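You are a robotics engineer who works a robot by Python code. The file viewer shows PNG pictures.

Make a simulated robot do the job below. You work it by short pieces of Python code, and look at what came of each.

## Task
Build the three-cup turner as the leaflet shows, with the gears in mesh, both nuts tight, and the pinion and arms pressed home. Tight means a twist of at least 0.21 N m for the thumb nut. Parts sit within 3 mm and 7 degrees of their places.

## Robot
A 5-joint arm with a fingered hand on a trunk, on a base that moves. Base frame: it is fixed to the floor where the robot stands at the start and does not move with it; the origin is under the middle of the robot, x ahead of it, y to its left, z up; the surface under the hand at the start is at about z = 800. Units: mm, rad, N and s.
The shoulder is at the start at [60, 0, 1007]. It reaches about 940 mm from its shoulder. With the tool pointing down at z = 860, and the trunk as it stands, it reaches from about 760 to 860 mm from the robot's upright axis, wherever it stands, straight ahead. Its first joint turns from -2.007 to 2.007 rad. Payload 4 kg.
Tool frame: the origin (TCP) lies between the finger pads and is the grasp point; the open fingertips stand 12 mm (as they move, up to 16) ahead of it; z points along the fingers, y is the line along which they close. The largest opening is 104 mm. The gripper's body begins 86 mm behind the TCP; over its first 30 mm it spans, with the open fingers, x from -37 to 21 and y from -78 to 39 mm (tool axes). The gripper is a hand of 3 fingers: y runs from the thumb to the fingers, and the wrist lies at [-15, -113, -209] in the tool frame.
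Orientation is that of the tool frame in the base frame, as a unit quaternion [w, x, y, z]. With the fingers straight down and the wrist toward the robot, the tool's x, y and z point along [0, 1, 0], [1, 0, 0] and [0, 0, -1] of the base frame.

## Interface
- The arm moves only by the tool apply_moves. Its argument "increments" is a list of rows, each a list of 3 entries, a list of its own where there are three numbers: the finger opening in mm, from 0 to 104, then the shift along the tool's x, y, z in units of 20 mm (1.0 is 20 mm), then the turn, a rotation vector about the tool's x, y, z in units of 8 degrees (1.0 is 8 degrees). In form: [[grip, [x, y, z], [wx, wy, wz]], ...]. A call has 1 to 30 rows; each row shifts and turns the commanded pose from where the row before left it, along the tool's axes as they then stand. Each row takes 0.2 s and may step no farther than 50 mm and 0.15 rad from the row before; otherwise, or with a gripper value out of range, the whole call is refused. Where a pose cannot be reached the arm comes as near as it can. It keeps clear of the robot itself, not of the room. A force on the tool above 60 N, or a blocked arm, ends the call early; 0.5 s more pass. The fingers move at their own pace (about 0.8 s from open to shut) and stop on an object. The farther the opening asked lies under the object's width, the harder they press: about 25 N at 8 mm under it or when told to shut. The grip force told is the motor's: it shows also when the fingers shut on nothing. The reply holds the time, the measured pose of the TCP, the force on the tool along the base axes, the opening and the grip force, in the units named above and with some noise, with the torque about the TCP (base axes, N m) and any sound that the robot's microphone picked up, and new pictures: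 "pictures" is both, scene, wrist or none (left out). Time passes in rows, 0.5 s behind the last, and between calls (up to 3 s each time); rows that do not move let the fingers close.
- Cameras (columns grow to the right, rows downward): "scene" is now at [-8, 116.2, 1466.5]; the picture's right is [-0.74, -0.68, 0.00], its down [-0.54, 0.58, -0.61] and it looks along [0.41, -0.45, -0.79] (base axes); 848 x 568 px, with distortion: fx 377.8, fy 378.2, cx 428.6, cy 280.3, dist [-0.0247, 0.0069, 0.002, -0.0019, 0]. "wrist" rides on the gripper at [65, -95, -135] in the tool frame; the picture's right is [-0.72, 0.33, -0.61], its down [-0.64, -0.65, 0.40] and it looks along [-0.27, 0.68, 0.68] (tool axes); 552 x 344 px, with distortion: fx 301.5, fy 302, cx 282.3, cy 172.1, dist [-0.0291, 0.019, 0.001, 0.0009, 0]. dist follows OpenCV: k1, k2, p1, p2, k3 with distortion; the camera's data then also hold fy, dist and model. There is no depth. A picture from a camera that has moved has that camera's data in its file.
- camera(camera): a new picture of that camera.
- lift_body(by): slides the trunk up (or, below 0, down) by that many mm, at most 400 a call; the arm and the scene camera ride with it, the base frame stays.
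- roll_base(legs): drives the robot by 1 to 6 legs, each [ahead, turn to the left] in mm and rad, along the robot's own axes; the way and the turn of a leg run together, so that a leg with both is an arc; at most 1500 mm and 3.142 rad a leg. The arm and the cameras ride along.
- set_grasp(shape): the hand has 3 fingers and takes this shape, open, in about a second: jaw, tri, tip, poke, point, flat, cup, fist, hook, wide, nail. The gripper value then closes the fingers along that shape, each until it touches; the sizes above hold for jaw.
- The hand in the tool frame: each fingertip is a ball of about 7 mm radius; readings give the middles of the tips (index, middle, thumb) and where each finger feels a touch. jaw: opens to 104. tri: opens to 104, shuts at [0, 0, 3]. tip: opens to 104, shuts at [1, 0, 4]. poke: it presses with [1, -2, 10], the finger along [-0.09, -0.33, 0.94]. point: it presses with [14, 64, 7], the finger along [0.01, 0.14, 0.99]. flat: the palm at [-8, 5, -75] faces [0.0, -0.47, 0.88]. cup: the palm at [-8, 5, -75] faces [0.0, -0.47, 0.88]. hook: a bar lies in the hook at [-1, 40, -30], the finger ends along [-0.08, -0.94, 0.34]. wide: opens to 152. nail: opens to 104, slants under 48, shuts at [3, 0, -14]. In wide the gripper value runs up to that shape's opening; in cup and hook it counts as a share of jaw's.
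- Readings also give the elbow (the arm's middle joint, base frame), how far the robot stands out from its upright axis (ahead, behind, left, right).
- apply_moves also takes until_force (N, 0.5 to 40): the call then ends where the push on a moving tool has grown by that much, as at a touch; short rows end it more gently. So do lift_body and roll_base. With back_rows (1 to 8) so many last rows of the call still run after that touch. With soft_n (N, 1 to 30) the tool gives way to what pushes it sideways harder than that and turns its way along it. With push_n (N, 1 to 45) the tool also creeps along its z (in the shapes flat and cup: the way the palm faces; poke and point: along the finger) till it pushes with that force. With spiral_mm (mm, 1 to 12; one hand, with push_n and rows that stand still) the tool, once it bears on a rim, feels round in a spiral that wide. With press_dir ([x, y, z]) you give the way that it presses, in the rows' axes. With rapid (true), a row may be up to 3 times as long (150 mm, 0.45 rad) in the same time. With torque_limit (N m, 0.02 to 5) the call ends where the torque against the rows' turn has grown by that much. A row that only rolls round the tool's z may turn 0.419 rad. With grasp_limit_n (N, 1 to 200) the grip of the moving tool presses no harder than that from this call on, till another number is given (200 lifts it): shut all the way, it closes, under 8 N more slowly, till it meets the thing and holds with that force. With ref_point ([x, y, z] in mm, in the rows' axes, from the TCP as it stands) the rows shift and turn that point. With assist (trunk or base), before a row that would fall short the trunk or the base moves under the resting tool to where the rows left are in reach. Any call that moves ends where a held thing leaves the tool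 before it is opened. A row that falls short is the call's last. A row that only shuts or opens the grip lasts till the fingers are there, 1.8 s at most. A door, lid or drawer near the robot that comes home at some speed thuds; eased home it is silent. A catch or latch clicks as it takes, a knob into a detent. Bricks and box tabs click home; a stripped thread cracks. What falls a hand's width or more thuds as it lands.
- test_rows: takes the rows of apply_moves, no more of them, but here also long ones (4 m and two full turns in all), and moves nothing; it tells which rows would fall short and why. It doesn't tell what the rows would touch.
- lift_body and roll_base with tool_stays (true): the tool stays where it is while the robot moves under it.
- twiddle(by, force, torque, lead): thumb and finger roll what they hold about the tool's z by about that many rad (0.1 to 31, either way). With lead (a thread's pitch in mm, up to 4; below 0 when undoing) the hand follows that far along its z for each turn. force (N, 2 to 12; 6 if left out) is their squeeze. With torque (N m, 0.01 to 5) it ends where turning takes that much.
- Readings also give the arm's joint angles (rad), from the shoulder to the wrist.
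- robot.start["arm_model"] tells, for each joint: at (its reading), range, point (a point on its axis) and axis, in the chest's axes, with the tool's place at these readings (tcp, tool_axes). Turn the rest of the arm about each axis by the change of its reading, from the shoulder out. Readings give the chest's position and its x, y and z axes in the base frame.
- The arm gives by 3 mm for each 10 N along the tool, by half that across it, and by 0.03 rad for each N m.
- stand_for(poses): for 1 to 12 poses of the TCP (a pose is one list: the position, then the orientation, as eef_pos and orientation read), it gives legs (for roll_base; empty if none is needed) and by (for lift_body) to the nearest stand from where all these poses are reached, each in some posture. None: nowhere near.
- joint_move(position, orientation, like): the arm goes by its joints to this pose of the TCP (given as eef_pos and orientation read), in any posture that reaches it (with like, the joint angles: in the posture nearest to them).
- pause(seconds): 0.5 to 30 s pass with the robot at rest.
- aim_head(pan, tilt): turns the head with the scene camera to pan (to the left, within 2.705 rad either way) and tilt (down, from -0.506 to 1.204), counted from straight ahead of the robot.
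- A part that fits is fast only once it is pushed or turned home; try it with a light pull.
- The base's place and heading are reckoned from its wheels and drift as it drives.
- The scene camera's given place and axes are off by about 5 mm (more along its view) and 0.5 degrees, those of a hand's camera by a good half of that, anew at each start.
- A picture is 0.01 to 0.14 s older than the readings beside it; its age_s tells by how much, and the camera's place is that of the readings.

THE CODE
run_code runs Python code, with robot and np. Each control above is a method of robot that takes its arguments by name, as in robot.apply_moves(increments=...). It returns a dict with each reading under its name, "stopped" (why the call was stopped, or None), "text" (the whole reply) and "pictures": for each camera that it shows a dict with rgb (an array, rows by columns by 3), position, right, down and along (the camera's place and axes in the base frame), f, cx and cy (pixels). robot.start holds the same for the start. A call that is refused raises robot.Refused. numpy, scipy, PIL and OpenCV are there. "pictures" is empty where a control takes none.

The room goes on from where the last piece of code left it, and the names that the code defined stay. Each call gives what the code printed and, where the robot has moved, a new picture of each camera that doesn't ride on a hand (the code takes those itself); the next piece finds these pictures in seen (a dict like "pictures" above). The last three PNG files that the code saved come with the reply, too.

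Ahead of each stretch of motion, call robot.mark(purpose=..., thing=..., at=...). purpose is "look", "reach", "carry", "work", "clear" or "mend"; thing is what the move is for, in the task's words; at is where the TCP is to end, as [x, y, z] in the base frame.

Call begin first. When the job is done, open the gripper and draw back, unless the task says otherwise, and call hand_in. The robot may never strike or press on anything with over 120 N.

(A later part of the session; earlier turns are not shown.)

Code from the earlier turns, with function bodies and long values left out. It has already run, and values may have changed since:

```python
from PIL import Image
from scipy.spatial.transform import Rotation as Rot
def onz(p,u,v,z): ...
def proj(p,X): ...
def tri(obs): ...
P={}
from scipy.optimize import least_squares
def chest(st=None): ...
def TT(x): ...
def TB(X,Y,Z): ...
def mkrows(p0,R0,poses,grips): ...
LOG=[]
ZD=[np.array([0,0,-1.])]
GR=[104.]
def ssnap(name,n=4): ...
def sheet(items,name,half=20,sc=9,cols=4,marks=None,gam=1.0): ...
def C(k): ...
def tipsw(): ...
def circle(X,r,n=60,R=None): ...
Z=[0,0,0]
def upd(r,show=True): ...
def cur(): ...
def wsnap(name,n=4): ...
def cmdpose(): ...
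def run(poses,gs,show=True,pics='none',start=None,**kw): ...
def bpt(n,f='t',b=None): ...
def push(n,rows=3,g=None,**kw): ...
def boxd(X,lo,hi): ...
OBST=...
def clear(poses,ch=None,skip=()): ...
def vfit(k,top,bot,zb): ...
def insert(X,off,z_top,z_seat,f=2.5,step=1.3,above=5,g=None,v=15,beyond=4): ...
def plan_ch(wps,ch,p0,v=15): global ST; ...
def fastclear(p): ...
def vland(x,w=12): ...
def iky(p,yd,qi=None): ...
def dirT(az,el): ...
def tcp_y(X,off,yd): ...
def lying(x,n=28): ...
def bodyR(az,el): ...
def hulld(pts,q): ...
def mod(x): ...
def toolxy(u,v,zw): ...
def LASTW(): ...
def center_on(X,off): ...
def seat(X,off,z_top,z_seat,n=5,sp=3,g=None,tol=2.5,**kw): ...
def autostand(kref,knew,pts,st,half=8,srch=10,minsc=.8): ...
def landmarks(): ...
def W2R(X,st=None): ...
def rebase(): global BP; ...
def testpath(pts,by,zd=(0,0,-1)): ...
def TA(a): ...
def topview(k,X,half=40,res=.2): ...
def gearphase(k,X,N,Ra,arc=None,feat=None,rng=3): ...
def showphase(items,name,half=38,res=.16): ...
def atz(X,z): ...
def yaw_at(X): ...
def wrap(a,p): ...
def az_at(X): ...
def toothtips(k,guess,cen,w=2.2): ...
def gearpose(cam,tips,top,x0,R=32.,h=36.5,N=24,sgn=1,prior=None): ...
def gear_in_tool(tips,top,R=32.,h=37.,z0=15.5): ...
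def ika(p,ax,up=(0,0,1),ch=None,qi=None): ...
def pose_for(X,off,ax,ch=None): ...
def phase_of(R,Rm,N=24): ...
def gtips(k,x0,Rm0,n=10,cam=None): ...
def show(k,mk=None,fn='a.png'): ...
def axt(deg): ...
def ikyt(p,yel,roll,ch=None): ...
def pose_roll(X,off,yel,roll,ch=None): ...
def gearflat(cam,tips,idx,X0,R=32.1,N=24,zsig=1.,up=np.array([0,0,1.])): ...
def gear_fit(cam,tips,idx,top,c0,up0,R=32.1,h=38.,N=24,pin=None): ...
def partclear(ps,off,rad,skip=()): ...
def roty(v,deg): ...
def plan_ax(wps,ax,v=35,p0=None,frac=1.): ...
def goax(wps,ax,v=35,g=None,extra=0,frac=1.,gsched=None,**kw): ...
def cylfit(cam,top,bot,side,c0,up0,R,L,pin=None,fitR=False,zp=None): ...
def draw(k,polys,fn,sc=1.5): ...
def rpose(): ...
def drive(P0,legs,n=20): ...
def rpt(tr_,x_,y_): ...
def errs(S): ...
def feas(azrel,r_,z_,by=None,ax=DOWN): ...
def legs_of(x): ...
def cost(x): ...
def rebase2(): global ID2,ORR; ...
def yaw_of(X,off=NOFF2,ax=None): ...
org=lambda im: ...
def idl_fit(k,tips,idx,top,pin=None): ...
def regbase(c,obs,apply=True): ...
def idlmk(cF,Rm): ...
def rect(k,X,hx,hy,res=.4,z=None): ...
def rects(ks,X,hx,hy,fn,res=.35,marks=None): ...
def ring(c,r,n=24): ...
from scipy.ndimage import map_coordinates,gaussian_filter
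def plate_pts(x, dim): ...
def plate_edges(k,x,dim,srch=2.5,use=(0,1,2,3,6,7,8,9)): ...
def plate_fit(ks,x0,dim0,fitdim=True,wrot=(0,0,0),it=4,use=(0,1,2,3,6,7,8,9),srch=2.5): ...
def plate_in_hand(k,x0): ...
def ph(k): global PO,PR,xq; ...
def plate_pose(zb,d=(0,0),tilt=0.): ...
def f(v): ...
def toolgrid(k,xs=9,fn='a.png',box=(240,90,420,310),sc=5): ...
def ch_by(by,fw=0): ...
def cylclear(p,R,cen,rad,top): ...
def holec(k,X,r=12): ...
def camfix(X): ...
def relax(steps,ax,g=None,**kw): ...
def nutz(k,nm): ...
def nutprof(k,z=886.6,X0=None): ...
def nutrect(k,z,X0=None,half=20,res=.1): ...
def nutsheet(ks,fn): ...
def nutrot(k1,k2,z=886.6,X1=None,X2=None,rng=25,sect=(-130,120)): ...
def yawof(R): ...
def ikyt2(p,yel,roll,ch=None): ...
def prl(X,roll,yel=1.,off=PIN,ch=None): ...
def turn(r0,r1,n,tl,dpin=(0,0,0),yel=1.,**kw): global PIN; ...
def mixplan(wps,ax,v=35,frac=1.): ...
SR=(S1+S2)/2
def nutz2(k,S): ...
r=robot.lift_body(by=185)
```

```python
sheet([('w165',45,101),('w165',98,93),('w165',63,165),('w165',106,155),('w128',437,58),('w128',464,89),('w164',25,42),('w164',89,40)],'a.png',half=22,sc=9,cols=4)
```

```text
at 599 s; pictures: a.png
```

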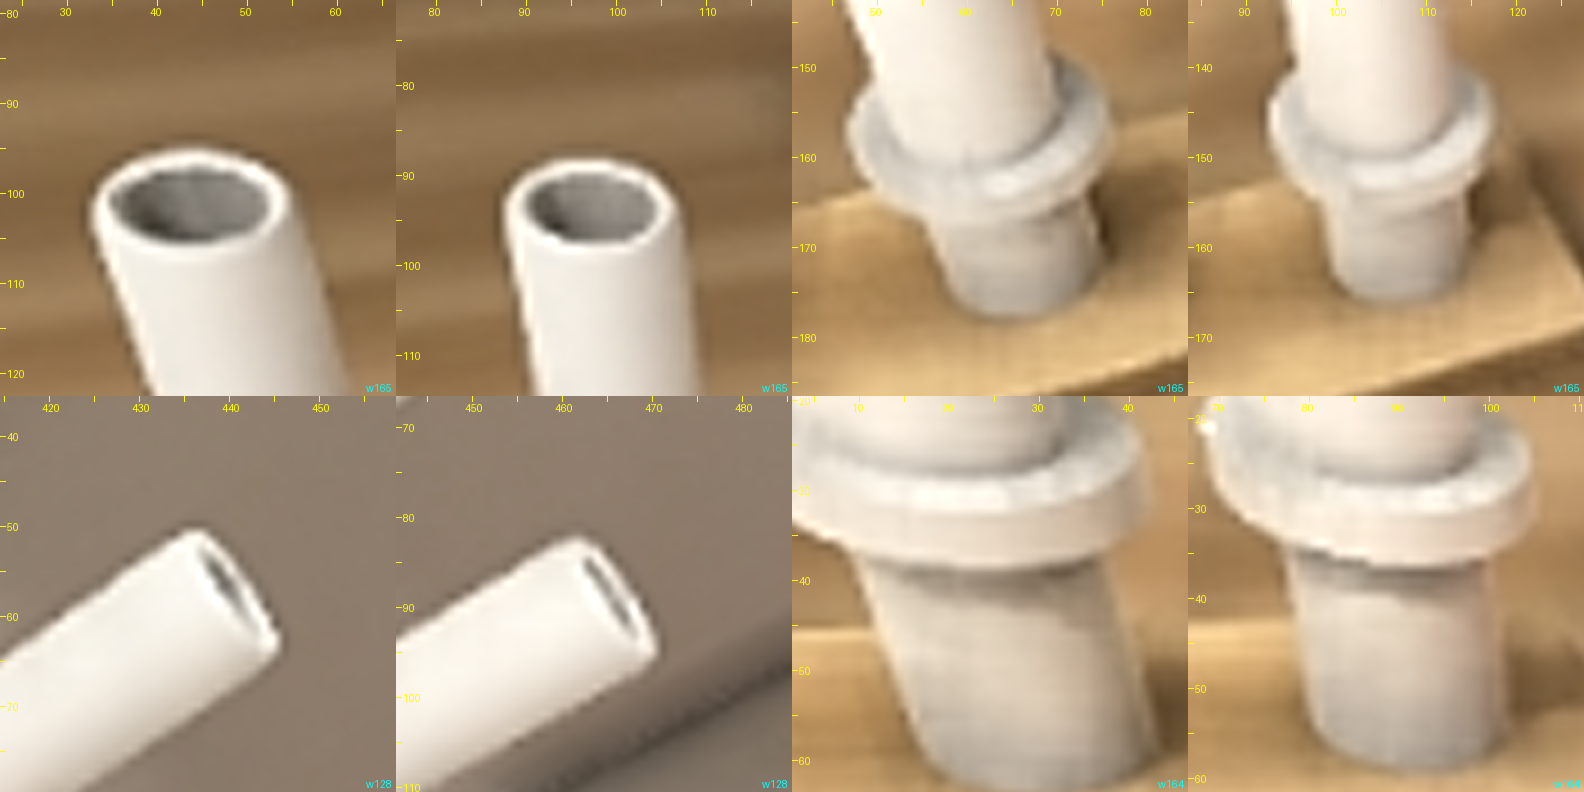

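```python
A2,e=tri([(C('w165'),43.8,101.2),(C('w128'),440.2,56.8)]);print(TT(A2),e)
A3,e=tri([(C('w165'),97.0,93.4),(C('w128'),465.2,88.7)]);print(TT(A3),e)
A1,e=tri([(C('w128'),411.8,22.3),(C('w129'),380.2,49.3),(C('w126'),372.7,50.6),(C('w125'),394,48.3)]);print(TT(A1),e)
A1=onz(C('w129'),380.2,49.3,A2[2]);print(TT(A1))
def armmk(A,r=10.5,zb=807.,zc=(833,840),rc=16.):
    return np.r_[circle(A,r,16),circle(atz(A,zb),r,16),circle(atz(A,zc[0]),rc,20),circle(atz(A,zc[1]),rc,20)]
it=[]
for k,A in [('w165',A2),('w165',A3),('w164',A2),('w164',A3),('w129',A1),('w128',A1)]:
    u,v=proj(C(k),atz(A,822))[0];it.append((k,u,v,proj(C(k),armmk(A))))
for k,A in [('w165',A2),('w129',A1)]:
    u,v=proj(C(k),A)[0];it.append((k,u,v,proj(C(k),armmk(A))))
sheet(it,'b.png',half=28,sc=7,cols=4)
```

```text
[ 540.45 -469.82  939.29] [array([-1.49, -0.59]), array([0.08, 1.22])]
[ 540.91 -524.88  938.83] [array([-1.01, -0.49]), array([0.07, 0.95])]
[ 533.84 -412.76  940.5 ] [array([0.42, 1.05]), array([-0.12,  0.01]), array([-0.71,  0.63]), array([ 0.38, -1.36])]
[ 538.2  -414.11  939.29]
at 599 s; pictures: b.png
```

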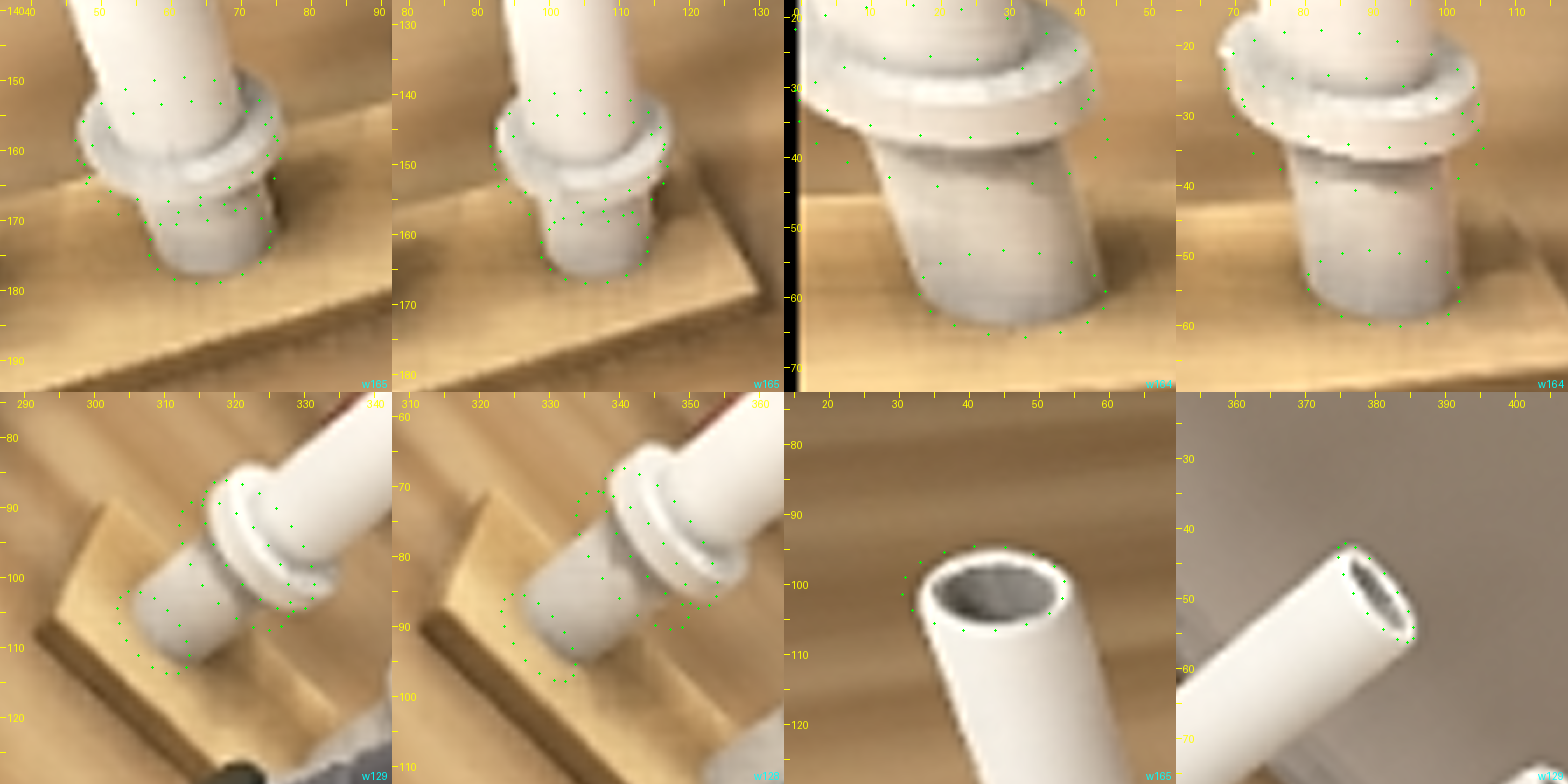

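```python
AR=[TB(541,-415,938),TB(541,-470,938),TB(541,-525,938)]
AX=axt(1.2)
def armhover(A): return pose_for(atz(A,957.)-TB(1.5,0,0),[.3,-.6,3.5],AX)[0]
ph_=armhover(AR[2]);st,ps=plan_ax([ph_+TB(-45,4,35),ph_],AX,v=35,frac=.7);print(len(ps),clear(ps),robot.test_rows(increments=mkrows(*st,ps,34))['text'][:80])
robot.mark(purpose='reach',thing='arm',at=[float(x) for x in atz(ph_,925.)])
r=run(ps,34,start=st);ZD[0]=ps[-1][1][:,2]
wsnap('w166');c=C('w166');u,v=proj(c,atz(AR[2],890))[0]
sheet([('w166',u,v,proj(c,np.r_[armmk(AR[2],10,807.5,(838,845)),armmk(AR[1],10,807.5,(838,845)),tipsw()]))],'a.png',half=75,sc=7)
```

```text
12 {'arms': (16, 0, [540.0, -525.0, 961.0])} every row is in reach
fingertips at the last pose, as now bent (base frame): [[4
clock: 602.1 | eef_pos: [378.1, -652.0, 961.2] | contact_force: [1.0, 0.1, 0.3] | ft_torque: [-0.02, 0.04, -0.01] | opening: 33.8 | gripper_force: 0.0 | fingertips: [[-0.1, 24.1, 4.1], [-7.8, -5.1, -46.9], [-0.2, -25.5, 2.8]] | joint angles: [-0.152, 1.408, 0.0, 1.377, 0.0, -0.307, 0.005] | joints allow a turn about the tool's z of: [0.0, 0.0] | stops so far: 1
  at [ 540.65 -524.98  960.31] moved [ 299.22    6.94 -108.49] vs cmd [ 0.72  0.45 -0.2 ] rot err [0.16 0.2  0.2 ]
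at 602 s; pictures: scene, a.png
```

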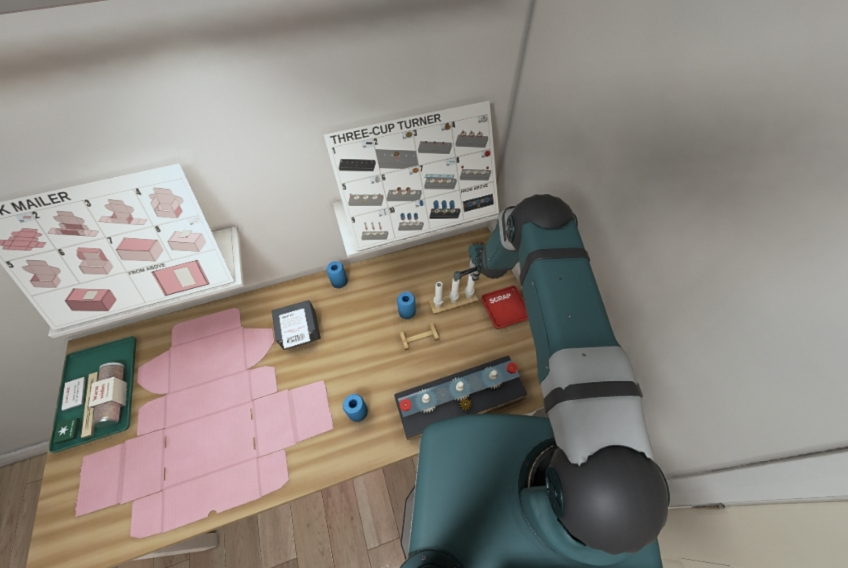

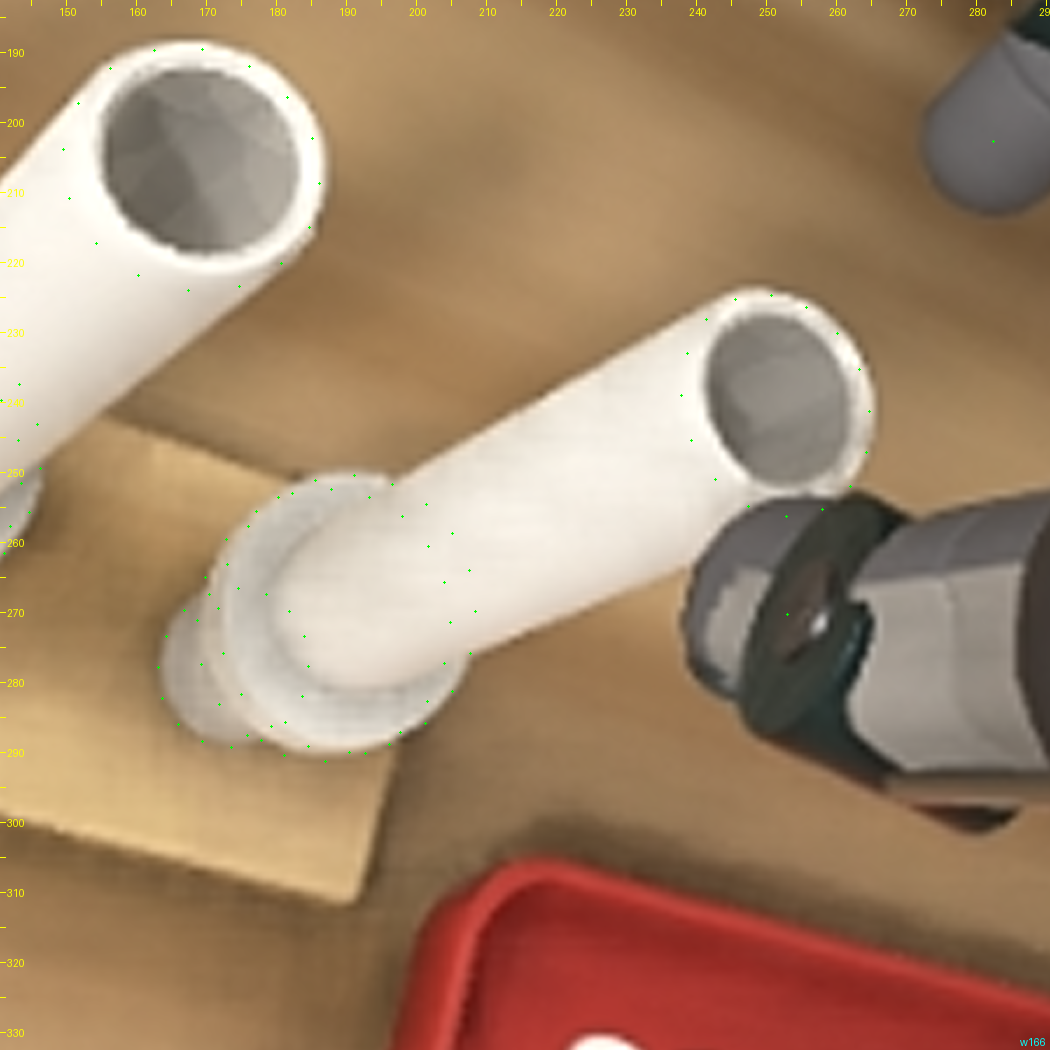

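```python
c=C('w166')
X,e=tri([(c,251.8,239.6),(C('w165'),97.0,93.4),(C('w128'),465.2,88.7)]);print(TT(X),e)
X2,e=tri([(c,169.2,205.5),(C('w165'),43.8,101.2),(C('w128'),440.2,56.8)]);print(TT(X2),e)
ZT=938.8
AR[2]=onz(c,251.8,239.6,ZT);AR[1]=onz(c,169.2,205.5,ZT);print(TT(AR[2]),TT(AR[1]))
def armgrab(A,depth=17.):
    Xt=camfix(A);pG,RG=pose_for(Xt-[0,0,depth],[.2,-.5,3.5],AX);st=cmdpose()[:2];z0=st[0][2];ps=[]
    for w in (.12,.32,.55,.75,.9,.97,1.):
        p_=atz(pG,z0+(pG[2]-z0)*w);ps.append((p_,ika(p_,AX)[1]))
    r=run(ps,34,start=st,until_force=2.5)
    if r['stopped']: return r
    r=robot.apply_moves(increments=[[24,Z,Z],[8,Z,Z],[8,Z,Z]],grasp_limit_n=12);upd(r);GR[0]=8;return r
r=armgrab(AR[2])
wsnap('w167');c=C('w167');u,v=proj(c,atz(AR[2],890))[0]
sheet([('w167',u+5,v,proj(c,np.r_[armmk(AR[2],10,807.5,(838,845)),tipsw()]))],'b.png',half=75,sc=7)
```

```text
[ 541.03 -524.8   938.73] [array([0.38, 0.2 ]), array([-1.12, -0.47]), array([-0.06,  0.9 ])]
[ 540.93 -469.92  939.13] [array([-0.06,  0.28]), array([-1.48, -0.76]), array([-0.03,  1.19])]
[ 541.02 -524.46  938.8 ] [ 541.25 -469.96  938.8 ]
clock: 604.1 | eef_pos: [377.7, -652.0, 927.3] | contact_force: [0.7, 1.0, 0.0] | ft_torque: [0.03, 0.0, -0.02] | opening: 33.8 | gripper_force: 0.0 | fingertips: [[-0.1, 24.1, 4.1], [-7.8, -5.1, -46.9], [-0.2, -25.5, 2.8]] | joint angles: [-0.154, 1.508, 0.0, 1.276, 0.0, -0.305, 0.0] | joints allow a turn about the tool's z of: [0.0, 0.0] | stops so far: 1
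  at [ 541.31 -524.04  926.59] moved [  0.66   0.94 -33.72] vs cmd [ 0.92 -0.41 -0.72] rot err [ 0.2  -0.    0.01] 
clock: 606.0 | eef_pos: [377.9, -652.0, 927.5] | contact_force: [-0.7, -0.3, 0.3] | mean force: [0.13, -0.05, -0.01] | ft_torque: [-0.01, 0.02, 0.0] | opening: 14.9 | gripper_force: 11.6 | fingertips: [[1.8, 13.5, 4.5], [-8.6, -3.1, -54.4], [-0.5, -15.6, 2.5]] | touch: [[1.4, 8.4, 4.6], -, [-0.5, -11.0, 2.5]] | joint angles: [-0.154, 1.508, 0.0, 1.276, 0.0, -0.307, 0.0] | joints allow a turn about the tool's z of: [0.0, 0.0] | stops so far: 1
at 606 s; pictures: scene, b.png
```

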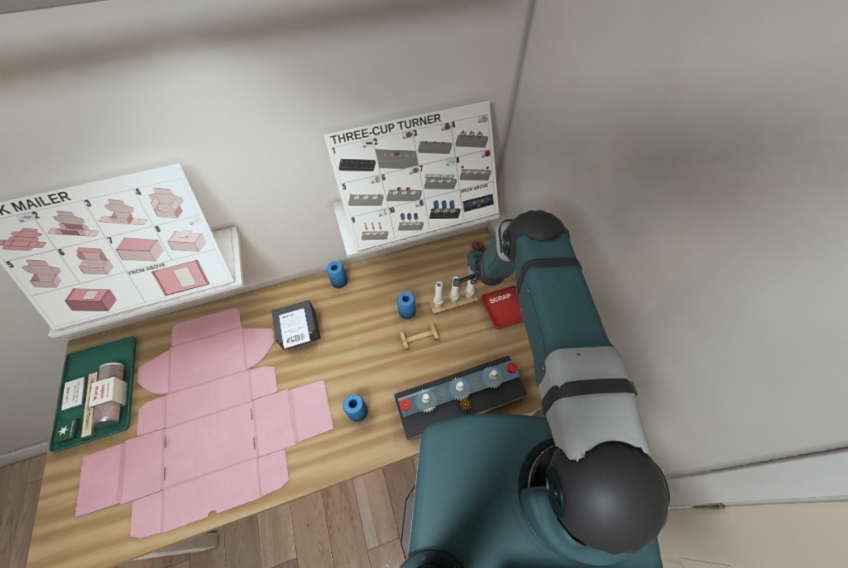

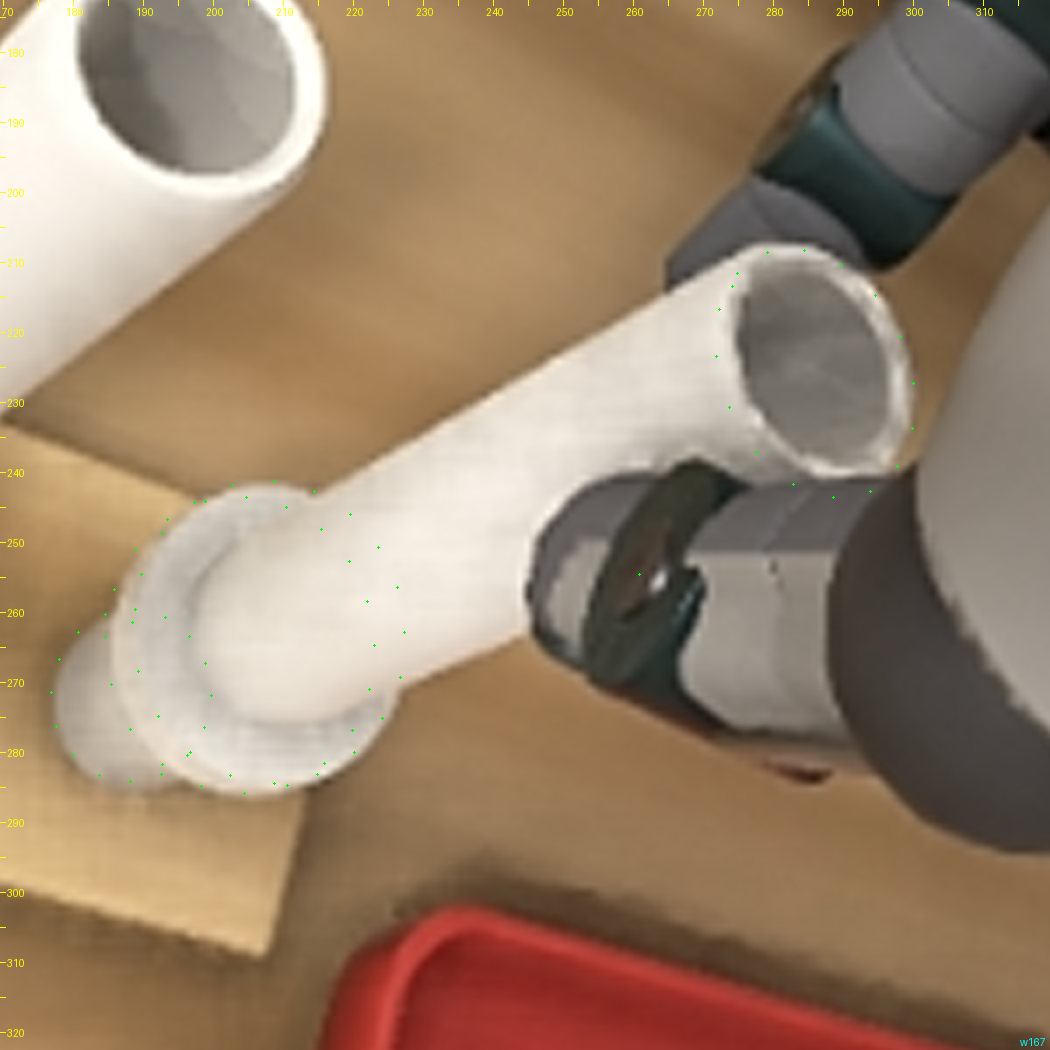

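```python
def tube_pts(top,ax,cam,dim):
    L,r,ri,rc,c0,c1=dim;ax=ax/np.linalg.norm(ax);o=np.array(cam['position']);d=o-top;d-=ax*(d@ax);D=np.linalg.norm(d);e1=d/D;e2=np.cross(ax,e1)
    X=[];T=[];K=[]
    def arc(h,rr,a0,a1,n,k):
        for a in np.radians(np.linspace(a0,a1,n)): X.append(top-ax*(L-h)+rr*(np.cos(a)*e1+np.sin(a)*e2));T.append(-np.sin(a)*e1+np.cos(a)*e2);K.append(k)
    arc(L,ri,0,345,24,0);arc(0,r,-60,60,14,1);arc(c0,rc,-70,-35,6,2);arc(c0,rc,35,70,6,2);arc(c1,rc,95,125,5,3);arc(c1,rc,-125,-95,5,3)
    a=np.arccos(r/D)
    for s in(1,-1):
        for h in np.linspace(62,L-12,14): X.append(top-ax*(L-h)+r*(np.cos(a)*e1+s*np.sin(a)*e2));T.append(ax);K.append(4)
    return np.array(X),np.array(T),np.array(K)
def edge_search(k,c,X,T,srch,mask=None,gmin=6):
    uv=proj(c,X);t=proj(c,X+.2*T)-uv;t/=np.linalg.norm(t,axis=1)[:,None];n=np.c_[-t[:,1],t[:,0]]
    im=gaussian_filter(P[k]['f32'].astype(float),(.5,.5,0));s=np.arange(-srch-.5,srch+.51,.125);obs=[]
    for i in range(len(X)):
        if not(4<uv[i,0]<547 and 4<uv[i,1]<339) or (mask is not None and mask(*uv[i])): continue
        pts=uv[i]+s[:,None]*n[i];pr=np.array([map_coordinates(im[...,ch],[pts[:,1],pts[:,0]],order=1) for ch in range(3)]).T
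        g=np.linalg.norm(pr[8:]-pr[:-8],axis=1);j=g.argmax()
        if g[j]<gmin or j==0 or j==len(g)-1: continue
        w=np.clip(g-.6*g[j],0,None)*(abs(np.arange(len(g))-j)<10);obs.append((i,uv[i]+(w*s[4:-4]).sum()/w.sum()*n[i],n[i]))
    return obs
TDIM=np.array([131.3,10.1,7.9,16.2,30.5,37.5])
thumbmask=lambda u,v:(u>240 and v>235) or u>299
def tube_fit(k,top0,ax0,dim=None,fitdim=False,srch=3,wpos=1.):
    c=C(k);dim=TDIM.copy() if dim is None else dim;x=np.zeros(5);d0=dim.copy();los=top0-c['position'];los/=np.linalg.norm(los)
    m=lambda v:(top0+v[:3],Rot.from_rotvec([v[3]/100,v[4]/100,0]).apply(ax0))
    for it in range(5):
        X,T,K=tube_pts(*m(x),c,dim);ob=edge_search(k,c,X,T,srch if it<3 else 1.5,thumbmask);ii=[o[0] for o in ob];U=np.array([o[1] for o in ob]);N=np.array([o[2] for o in ob])
        def f(v): return np.r_[((proj(c,tube_pts(*m(v),c,v[5:])[0][ii])-U)*N).sum(1)/.3,(v[:3]@los)*wpos*3,(v[5:]-d0)*(np.array([.5,.5,.5,.5,.5,.5]) if fitdim else 1e3)]
        o=least_squares(f,np.r_[x,dim],loss='soft_l1');x,dim=o.x[:5],o.x[5:]
    top,ax=m(x);print(k,'top',TT(top).round(2),'bottom',TT(top-ax*dim[0]).round(2),'tilt',np.degrees(TT(ax)[:2]).round(2),'n',len(ii),'res',(np.median(abs(o.fun[:len(ii)]))*.3).round(2),dim.round(2) if fitdim else '')
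    return top,ax,dim
top,ax,dm=tube_fit('w167',AR[2],np.array([0,0,1.]),fitdim=True,wpos=5)
p_,R_=cur();TP=R_.T@(top-p_);TA=R_.T@ax;print(TP,TA)
robot.mark(purpose='carry',thing='arm',at=[float(x) for x in bpt('aR',997.)])
r=relax([[0,0,2],[0,0,4]]+[[0,0,5]]*8,AX,until_force=3)
def tubeshow(k,top,ax,fn='a.png',extra=None):
    c=C(k);X=tube_pts(top,ax,c,TDIM)[0];sheet([(k,232,252,proj(c,X if extra is None else np.r_[X,extra]))],fn,half=78,sc=7)
wsnap('w168');p_,R_=cur();top,ax,_=tube_fit('w168',p_+R_@TP,R_@TA,dm,srch=4);tubeshow('w168',top,ax)
```

```text
w167 top [ 542.05 -524.55  939.5 ] bottom [ 540.76 -525.4   807.81] tilt [0.56 0.37] n 67 res 0.1 [131.7   10.46   9.02  15.73  29.25  37.43]
[ -0.34   0.76 -12.72] [ 0.01  0.03 -1.  ]
clock: 608.5 | eef_pos: [378.1, -651.2, 974.2] | contact_force: [-1.2, -0.5, -0.7] | ft_torque: [-0.02, -0.02, -0.02] | opening: 14.9 | gripper_force: 11.2 | fingertips: [[1.8, 13.5, 4.5], [-9.2, -1.6, -58.9], [1.1, -15.9, 2.7]] | touch: [[2.0, 8.4, 3.7], -, [0.8, -10.9, 3.2]] | joint angles: [-0.154, 1.37, 0.0, 1.412, 0.0, -0.305, 0.0] | joints allow a turn about the tool's z of: [0.0, 0.0] | stops so far: 1
  at [ 540.69 -523.55  973.82] moved [-0.95  0.53 47.05] vs cmd [-0.07  0.21  0.55] rot err [ 0.08  0.04 -0.  ] 
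w168 top [ 541.28 -523.93  986.45] bottom [ 539.66 -522.1   854.78] tilt [ 0.7  -0.79] n 69 res 0.07
at 608 s; pictures: scene, a.png
```

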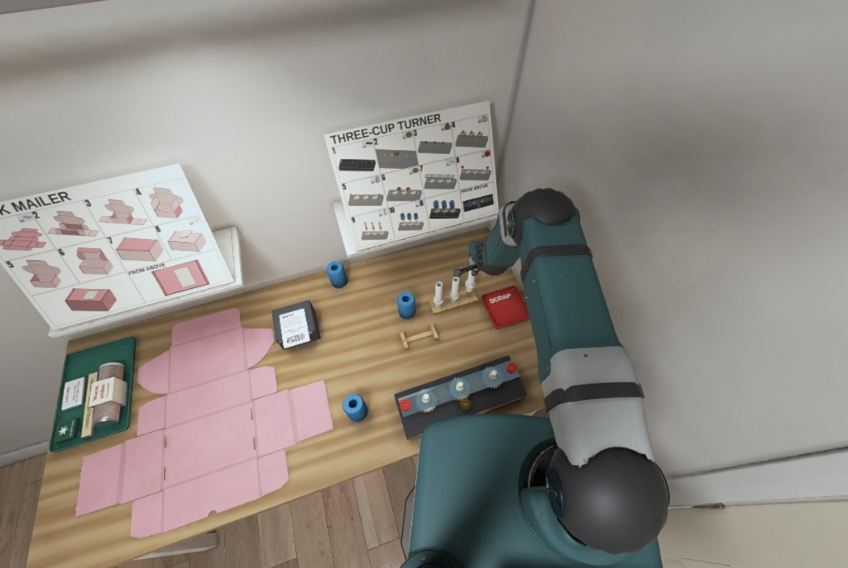

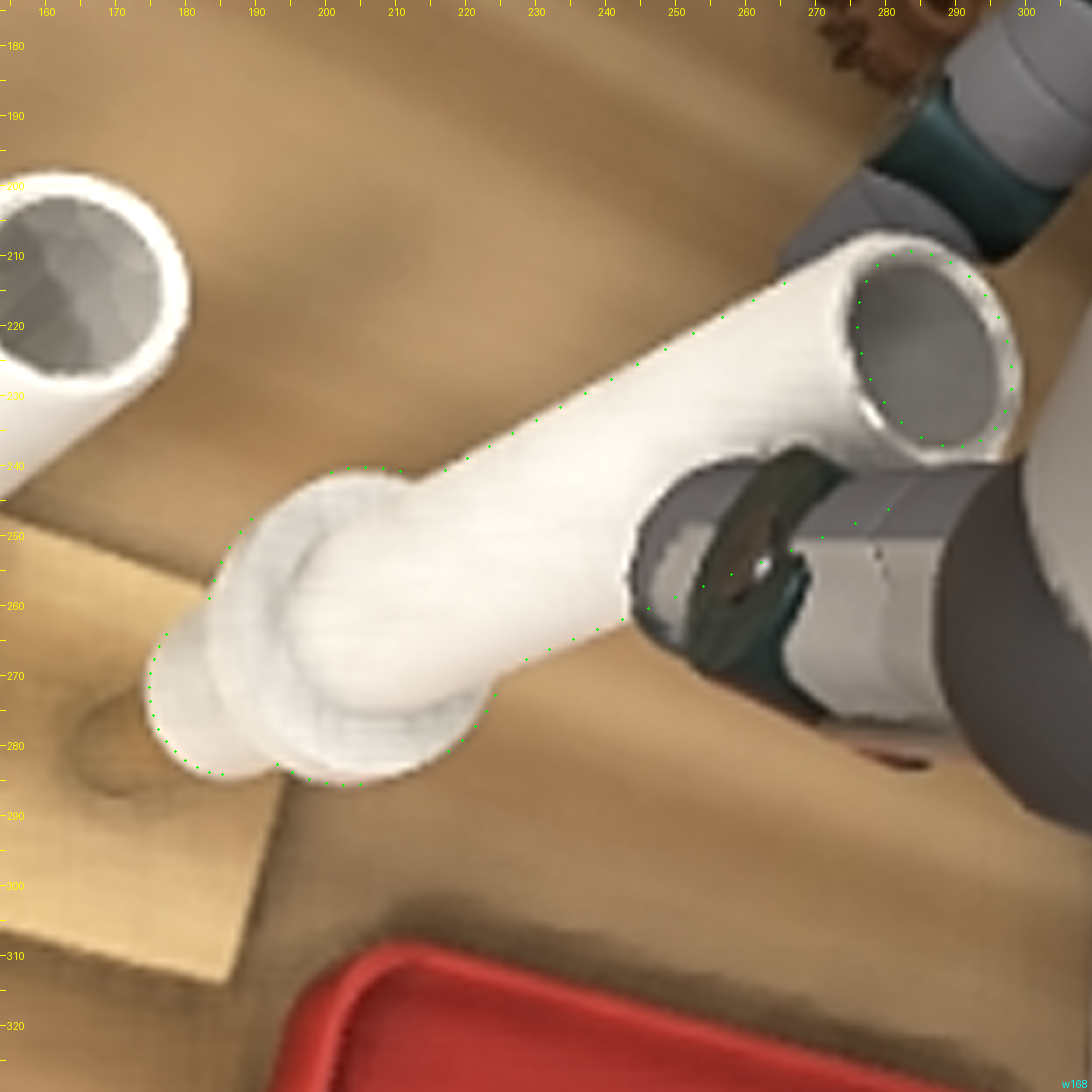

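```python
top,ax,dm=tube_fit('w167',AR[2],np.array([0,0,1.]),np.array([131.3,10.4,8.2,15.75,29.5,37.5]),fitdim=True,wpos=5,srch=1.8);TDIM=dm
p_,R_=P['w167']['tcp'],P['w167']['Rt'];TP0=R_.T@(top-p_)
p_,R_=cur();top,ax,_=tube_fit('w168',p_+R_@TP0,R_@TA,srch=4);tubeshow('w168',top,ax,'c.png')
TP=R_.T@(top-p_);TA=R_.T@ax;TBo=TP-TDIM[0]*TA;print(TP,TA,TBo)
SA={'aR':TB(245.6,-472.5,896.),'aM':TB(246.6,-372.5,896.),'aL':TB(247.3,-272.4,896.)}
p1,R1=pose_for(atz(SA['aR'],904.),TBo,TA);print(TT(p1),ika(p1,TA)[0])
wps=[cur()[0]+TB(-25,0,22),TB(380,-495,1030),p1+TB(25,-3,6),p1]
st,ps=plan_ax(wps,TA,v=30);print(len(ps),clear(ps,skip=('arms',)),partclear(ps,TBo,11,skip=('arms',)))
t=robot.test_rows(increments=mkrows(*st,ps+[(p1-[0,0,30],R1)],8))['text'];print(t[:200])
```

```text
w167 top [ 541.79 -523.84  938.82] bottom [ 539.96 -524.61  809.81] tilt [0.81 0.34] n 72 res 0.12 [129.03  10.24   7.88  15.57  29.1   37.37]
w168 top [ 540.95 -523.22  985.83] bottom [ 538.88 -521.29  856.83] tilt [ 0.92 -0.85] n 74 res 0.1 
[  0.4    0.39 -12.01] [-0.01  0.04 -1.  ] [  1.59  -4.65 116.92]
[ 245.49 -473.   1021.02] [-0.05  1.2   2.43 -1.16 -0.01]
13 {} {'gR': (8, [246.0, -473.0, 904.0]), 'nR': (30, [267.0, -475.0, 910.0]), 'gRh': (27, [246.0, -473.0, 904.0])}
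every row is in reach
fingertips at the last pose, as now bent (base frame): [[119.0, -528.0, 988.0], [99.0, -526.0, 1050.0], [95.0, -512.0, 987.0]]
at 608 s; pictures: scene, c.png
```

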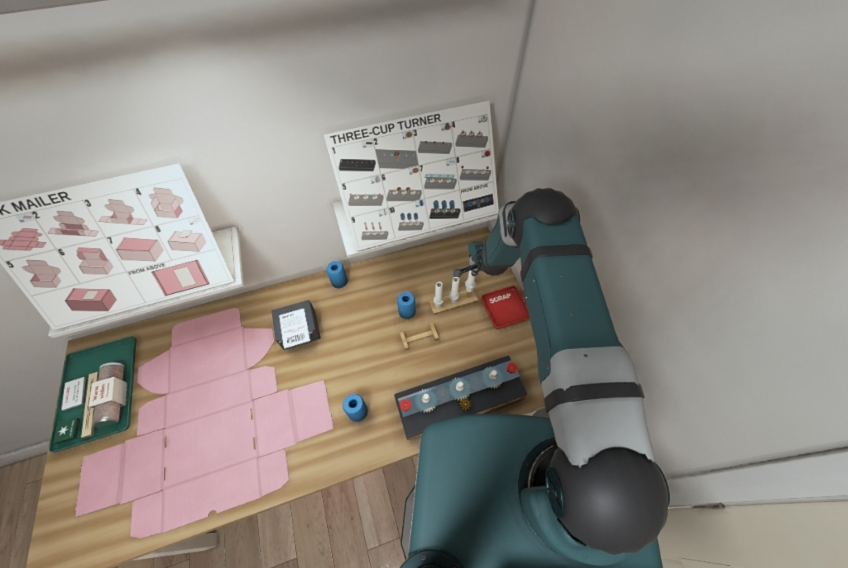

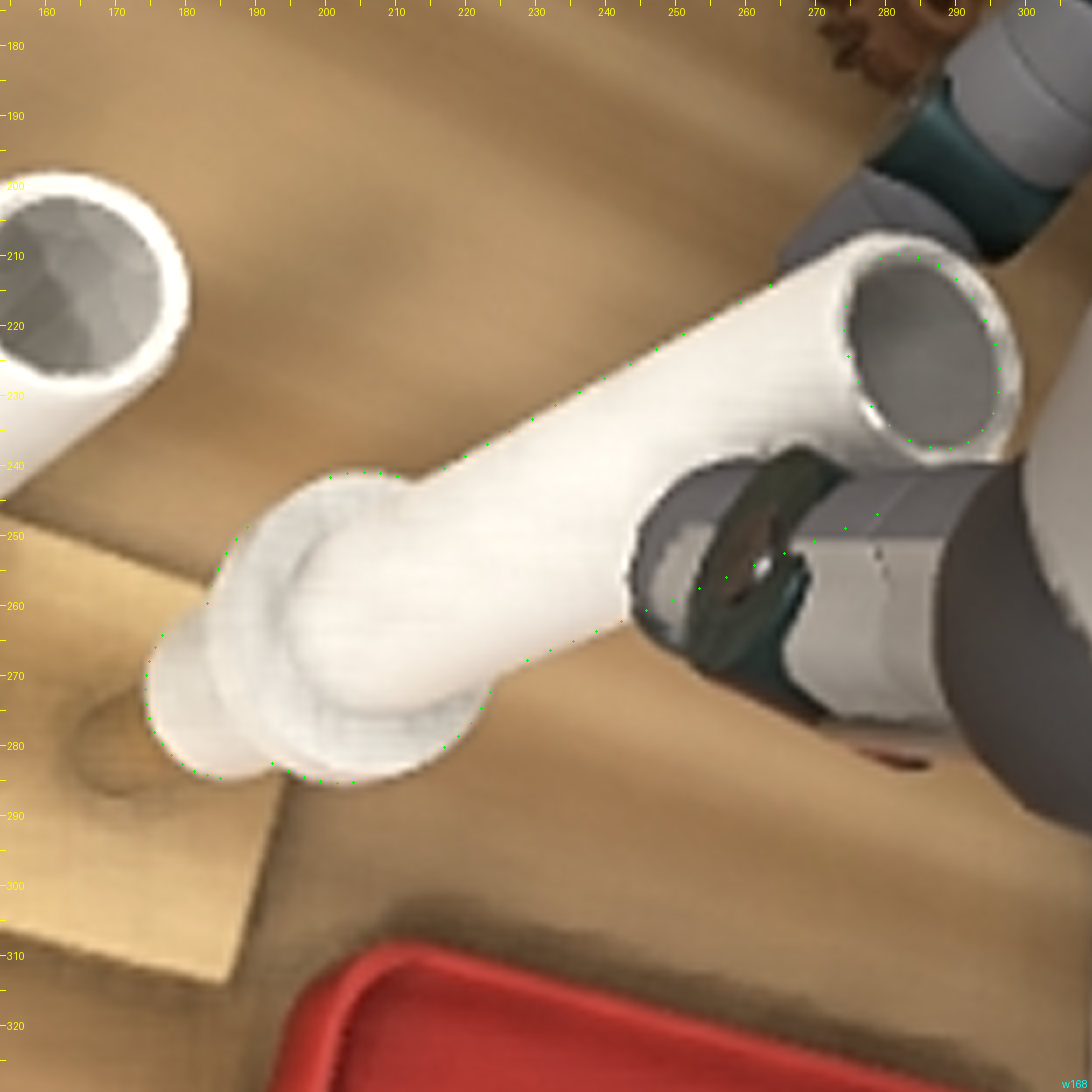

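```python
TDIM[0]=130.4;TDIM[1]=10.3;TDIM[3]=15.7
top,ax,_=tube_fit('w168',top,ax,srch=2);p_,R_=cur();TP=R_.T@(top-p_);TA=R_.T@ax;TBo=TP-TDIM[0]*TA
p1,R1=pose_for(atz(SA['aR'],904.),TBo,TA);wps[-2:]=[p1+TB(25,-3,6),p1]
r=goax(wps,TA,v=30)
def tube_now(k):
    global TP,TA,TBo
    wsnap(k);p_,R_=cur();top,ax,_=tube_fit(k,p_+R_@TP,R_@TA,srch=3);TP=R_.T@(top-p_);TA=R_.T@ax;TBo=TP-TDIM[0]*TA;return top,ax
top,ax=tube_now('w169');c=C('w169')
u,v=proj(c,SA['aR'])[0];S=SA['aR']
sheet([('w169',u,v,proj(c,np.r_[tube_pts(top,ax,c,TDIM)[0],circle(atz(S,877),10.5,20),circle(atz(S,871),12,24),circle(atz(S,895),7,12)]))],'a.png',half=45,sc=11)
show('w169',[atz(SR,886.6),bpt('iR',862.),SA['aM'],bpt('m',862.)],'b.png')
```

```text
w168 top [ 541.03 -523.31  985.72] bottom [ 539.38 -521.86  855.34] tilt [ 0.72 -0.64] n 72 res 0.11 
clock: 611.6 | eef_pos: [106.3, -522.9, 1022.7] | contact_force: [0.4, -0.7, -1.0] | ft_torque: [0.03, 0.05, 0.02] | opening: 14.7 | gripper_force: 12.1 | fingertips: [[1.6, 14.3, 4.4], [-9.2, -1.6, -58.9], [2.9, -16.1, 3.7]] | touch: [[2.2, 9.3, 3.5], -, [3.3, -10.9, 2.5]] | joint angles: [-0.054, 1.19, 0.0, 2.428, 0.0, -1.154, -0.012] | joints allow a turn about the tool's z of: [0.0, 0.0] | stops so far: 1
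  at [ 244.93 -473.76 1022.7 ] moved [-295.76   49.79   48.88] vs cmd [-0.45 -0.91  0.2 ] rot err [ 0.14 -0.11 -0.01] 
w169 top [ 245.64 -473.09 1034.4 ] bottom [ 245.07 -470.7   904.03] tilt [ 0.25 -1.05] n 69 res 0.2
at 612 s; pictures: scene, a.png, b.png
```

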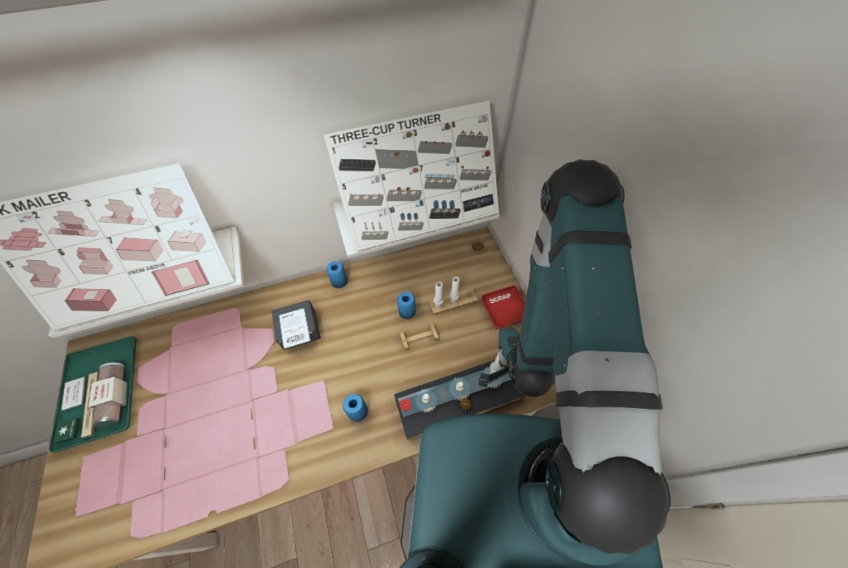

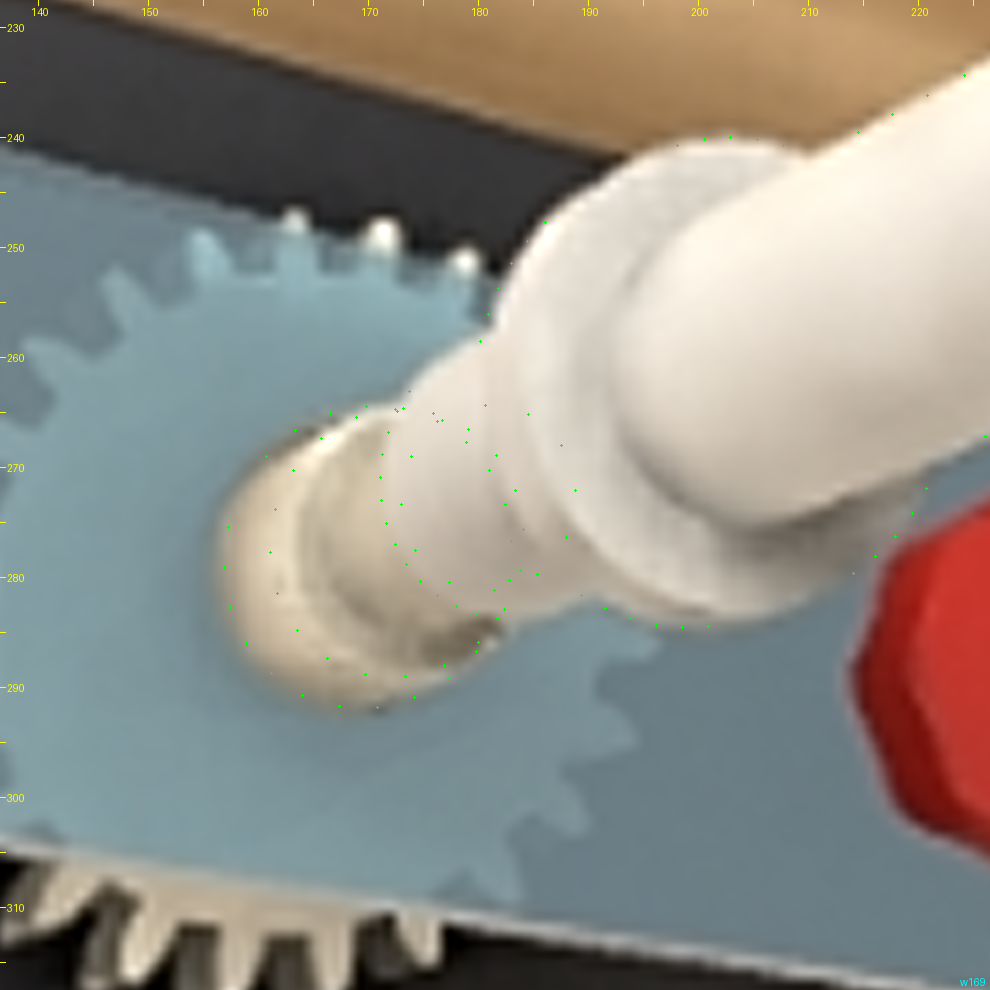

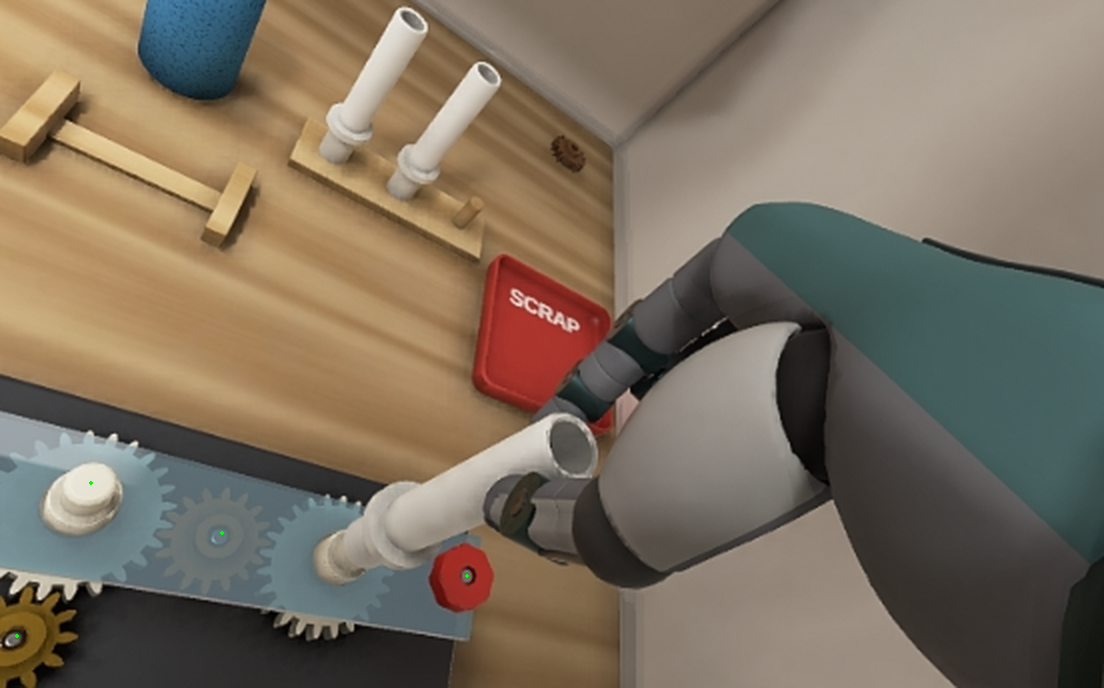

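```python
def onstub(S,corr_=(0,0),f=3.):
    p1,R1=pose_for(atz(S,899.)+TB(corr_[0],corr_[1],0),TBo,TA);st=cmdpose()[:2];off=atz(cur()[0]-st[0],0);p1=p1-.4*off
    ps=[((st[0]+p1)/2,ika((st[0]+p1)/2,TA)[1]),(p1,R1)]
    for i in range(1,19): p_=p1-[0,0,1.3*i];ps.append((p_,ika(p_,TA)[1]))
    r=run(ps,GR[0],start=st,until_force=f);p_,R_=cur();print('  bottom',TT(p_+R_@TBo));return r
SA['aR']=TB(245.0,-472.5,896.)
r=onstub(SA['aR'],(0,.5))
top,ax=tube_now('w170');c=C('w170');u,v=proj(c,SA['aR'])[0];S=SA['aR']
sheet([('w170',u,v,proj(c,np.r_[tube_pts(top,ax,c,TDIM)[0],circle(atz(S,871),12,24)]))],'a.png',half=45,sc=11)
```

```text
clock: 613.4 | eef_pos: [106.1, -520.2, 1015.9] | contact_force: [0.0, -0.8, 1.4] | ft_torque: [-0.02, 0.01, 0.03] | opening: 13.8 | gripper_force: 12.2 | fingertips: [[-0.2, 12.7, 4.7], [-9.2, -1.6, -58.9], [2.4, -15.6, 2.8]] | touch: [[0.5, 8.5, 4.2], -, [1.9, -10.7, 3.0]] | joint angles: [-0.058, 1.22, 0.0, 2.416, 0.0, -1.182, -0.035] | joints allow a turn about the tool's z of: [0.0, 0.0] | stops so far: 1 | stopped in row 7: the force on the tool changed by as much as was asked; the commanded pose now lies on the row's line, as far along as the tool got
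  at [ 243.64 -472.55 1015.7 ] moved [-1.3   1.21 -6.99] vs cmd [-0.83  0.11 21.4 ] rot err [0.04 0.13 0.1 ] STOP
  bottom [ 244.28 -471.37  897.  ]
w170 top [ 243.44 -472.18 1027.28] bottom [ 246.51 -474.74  896.94] tilt [-1.35  1.13] n 67 res 0.18
at 613 s; pictures: scene, a.png
```

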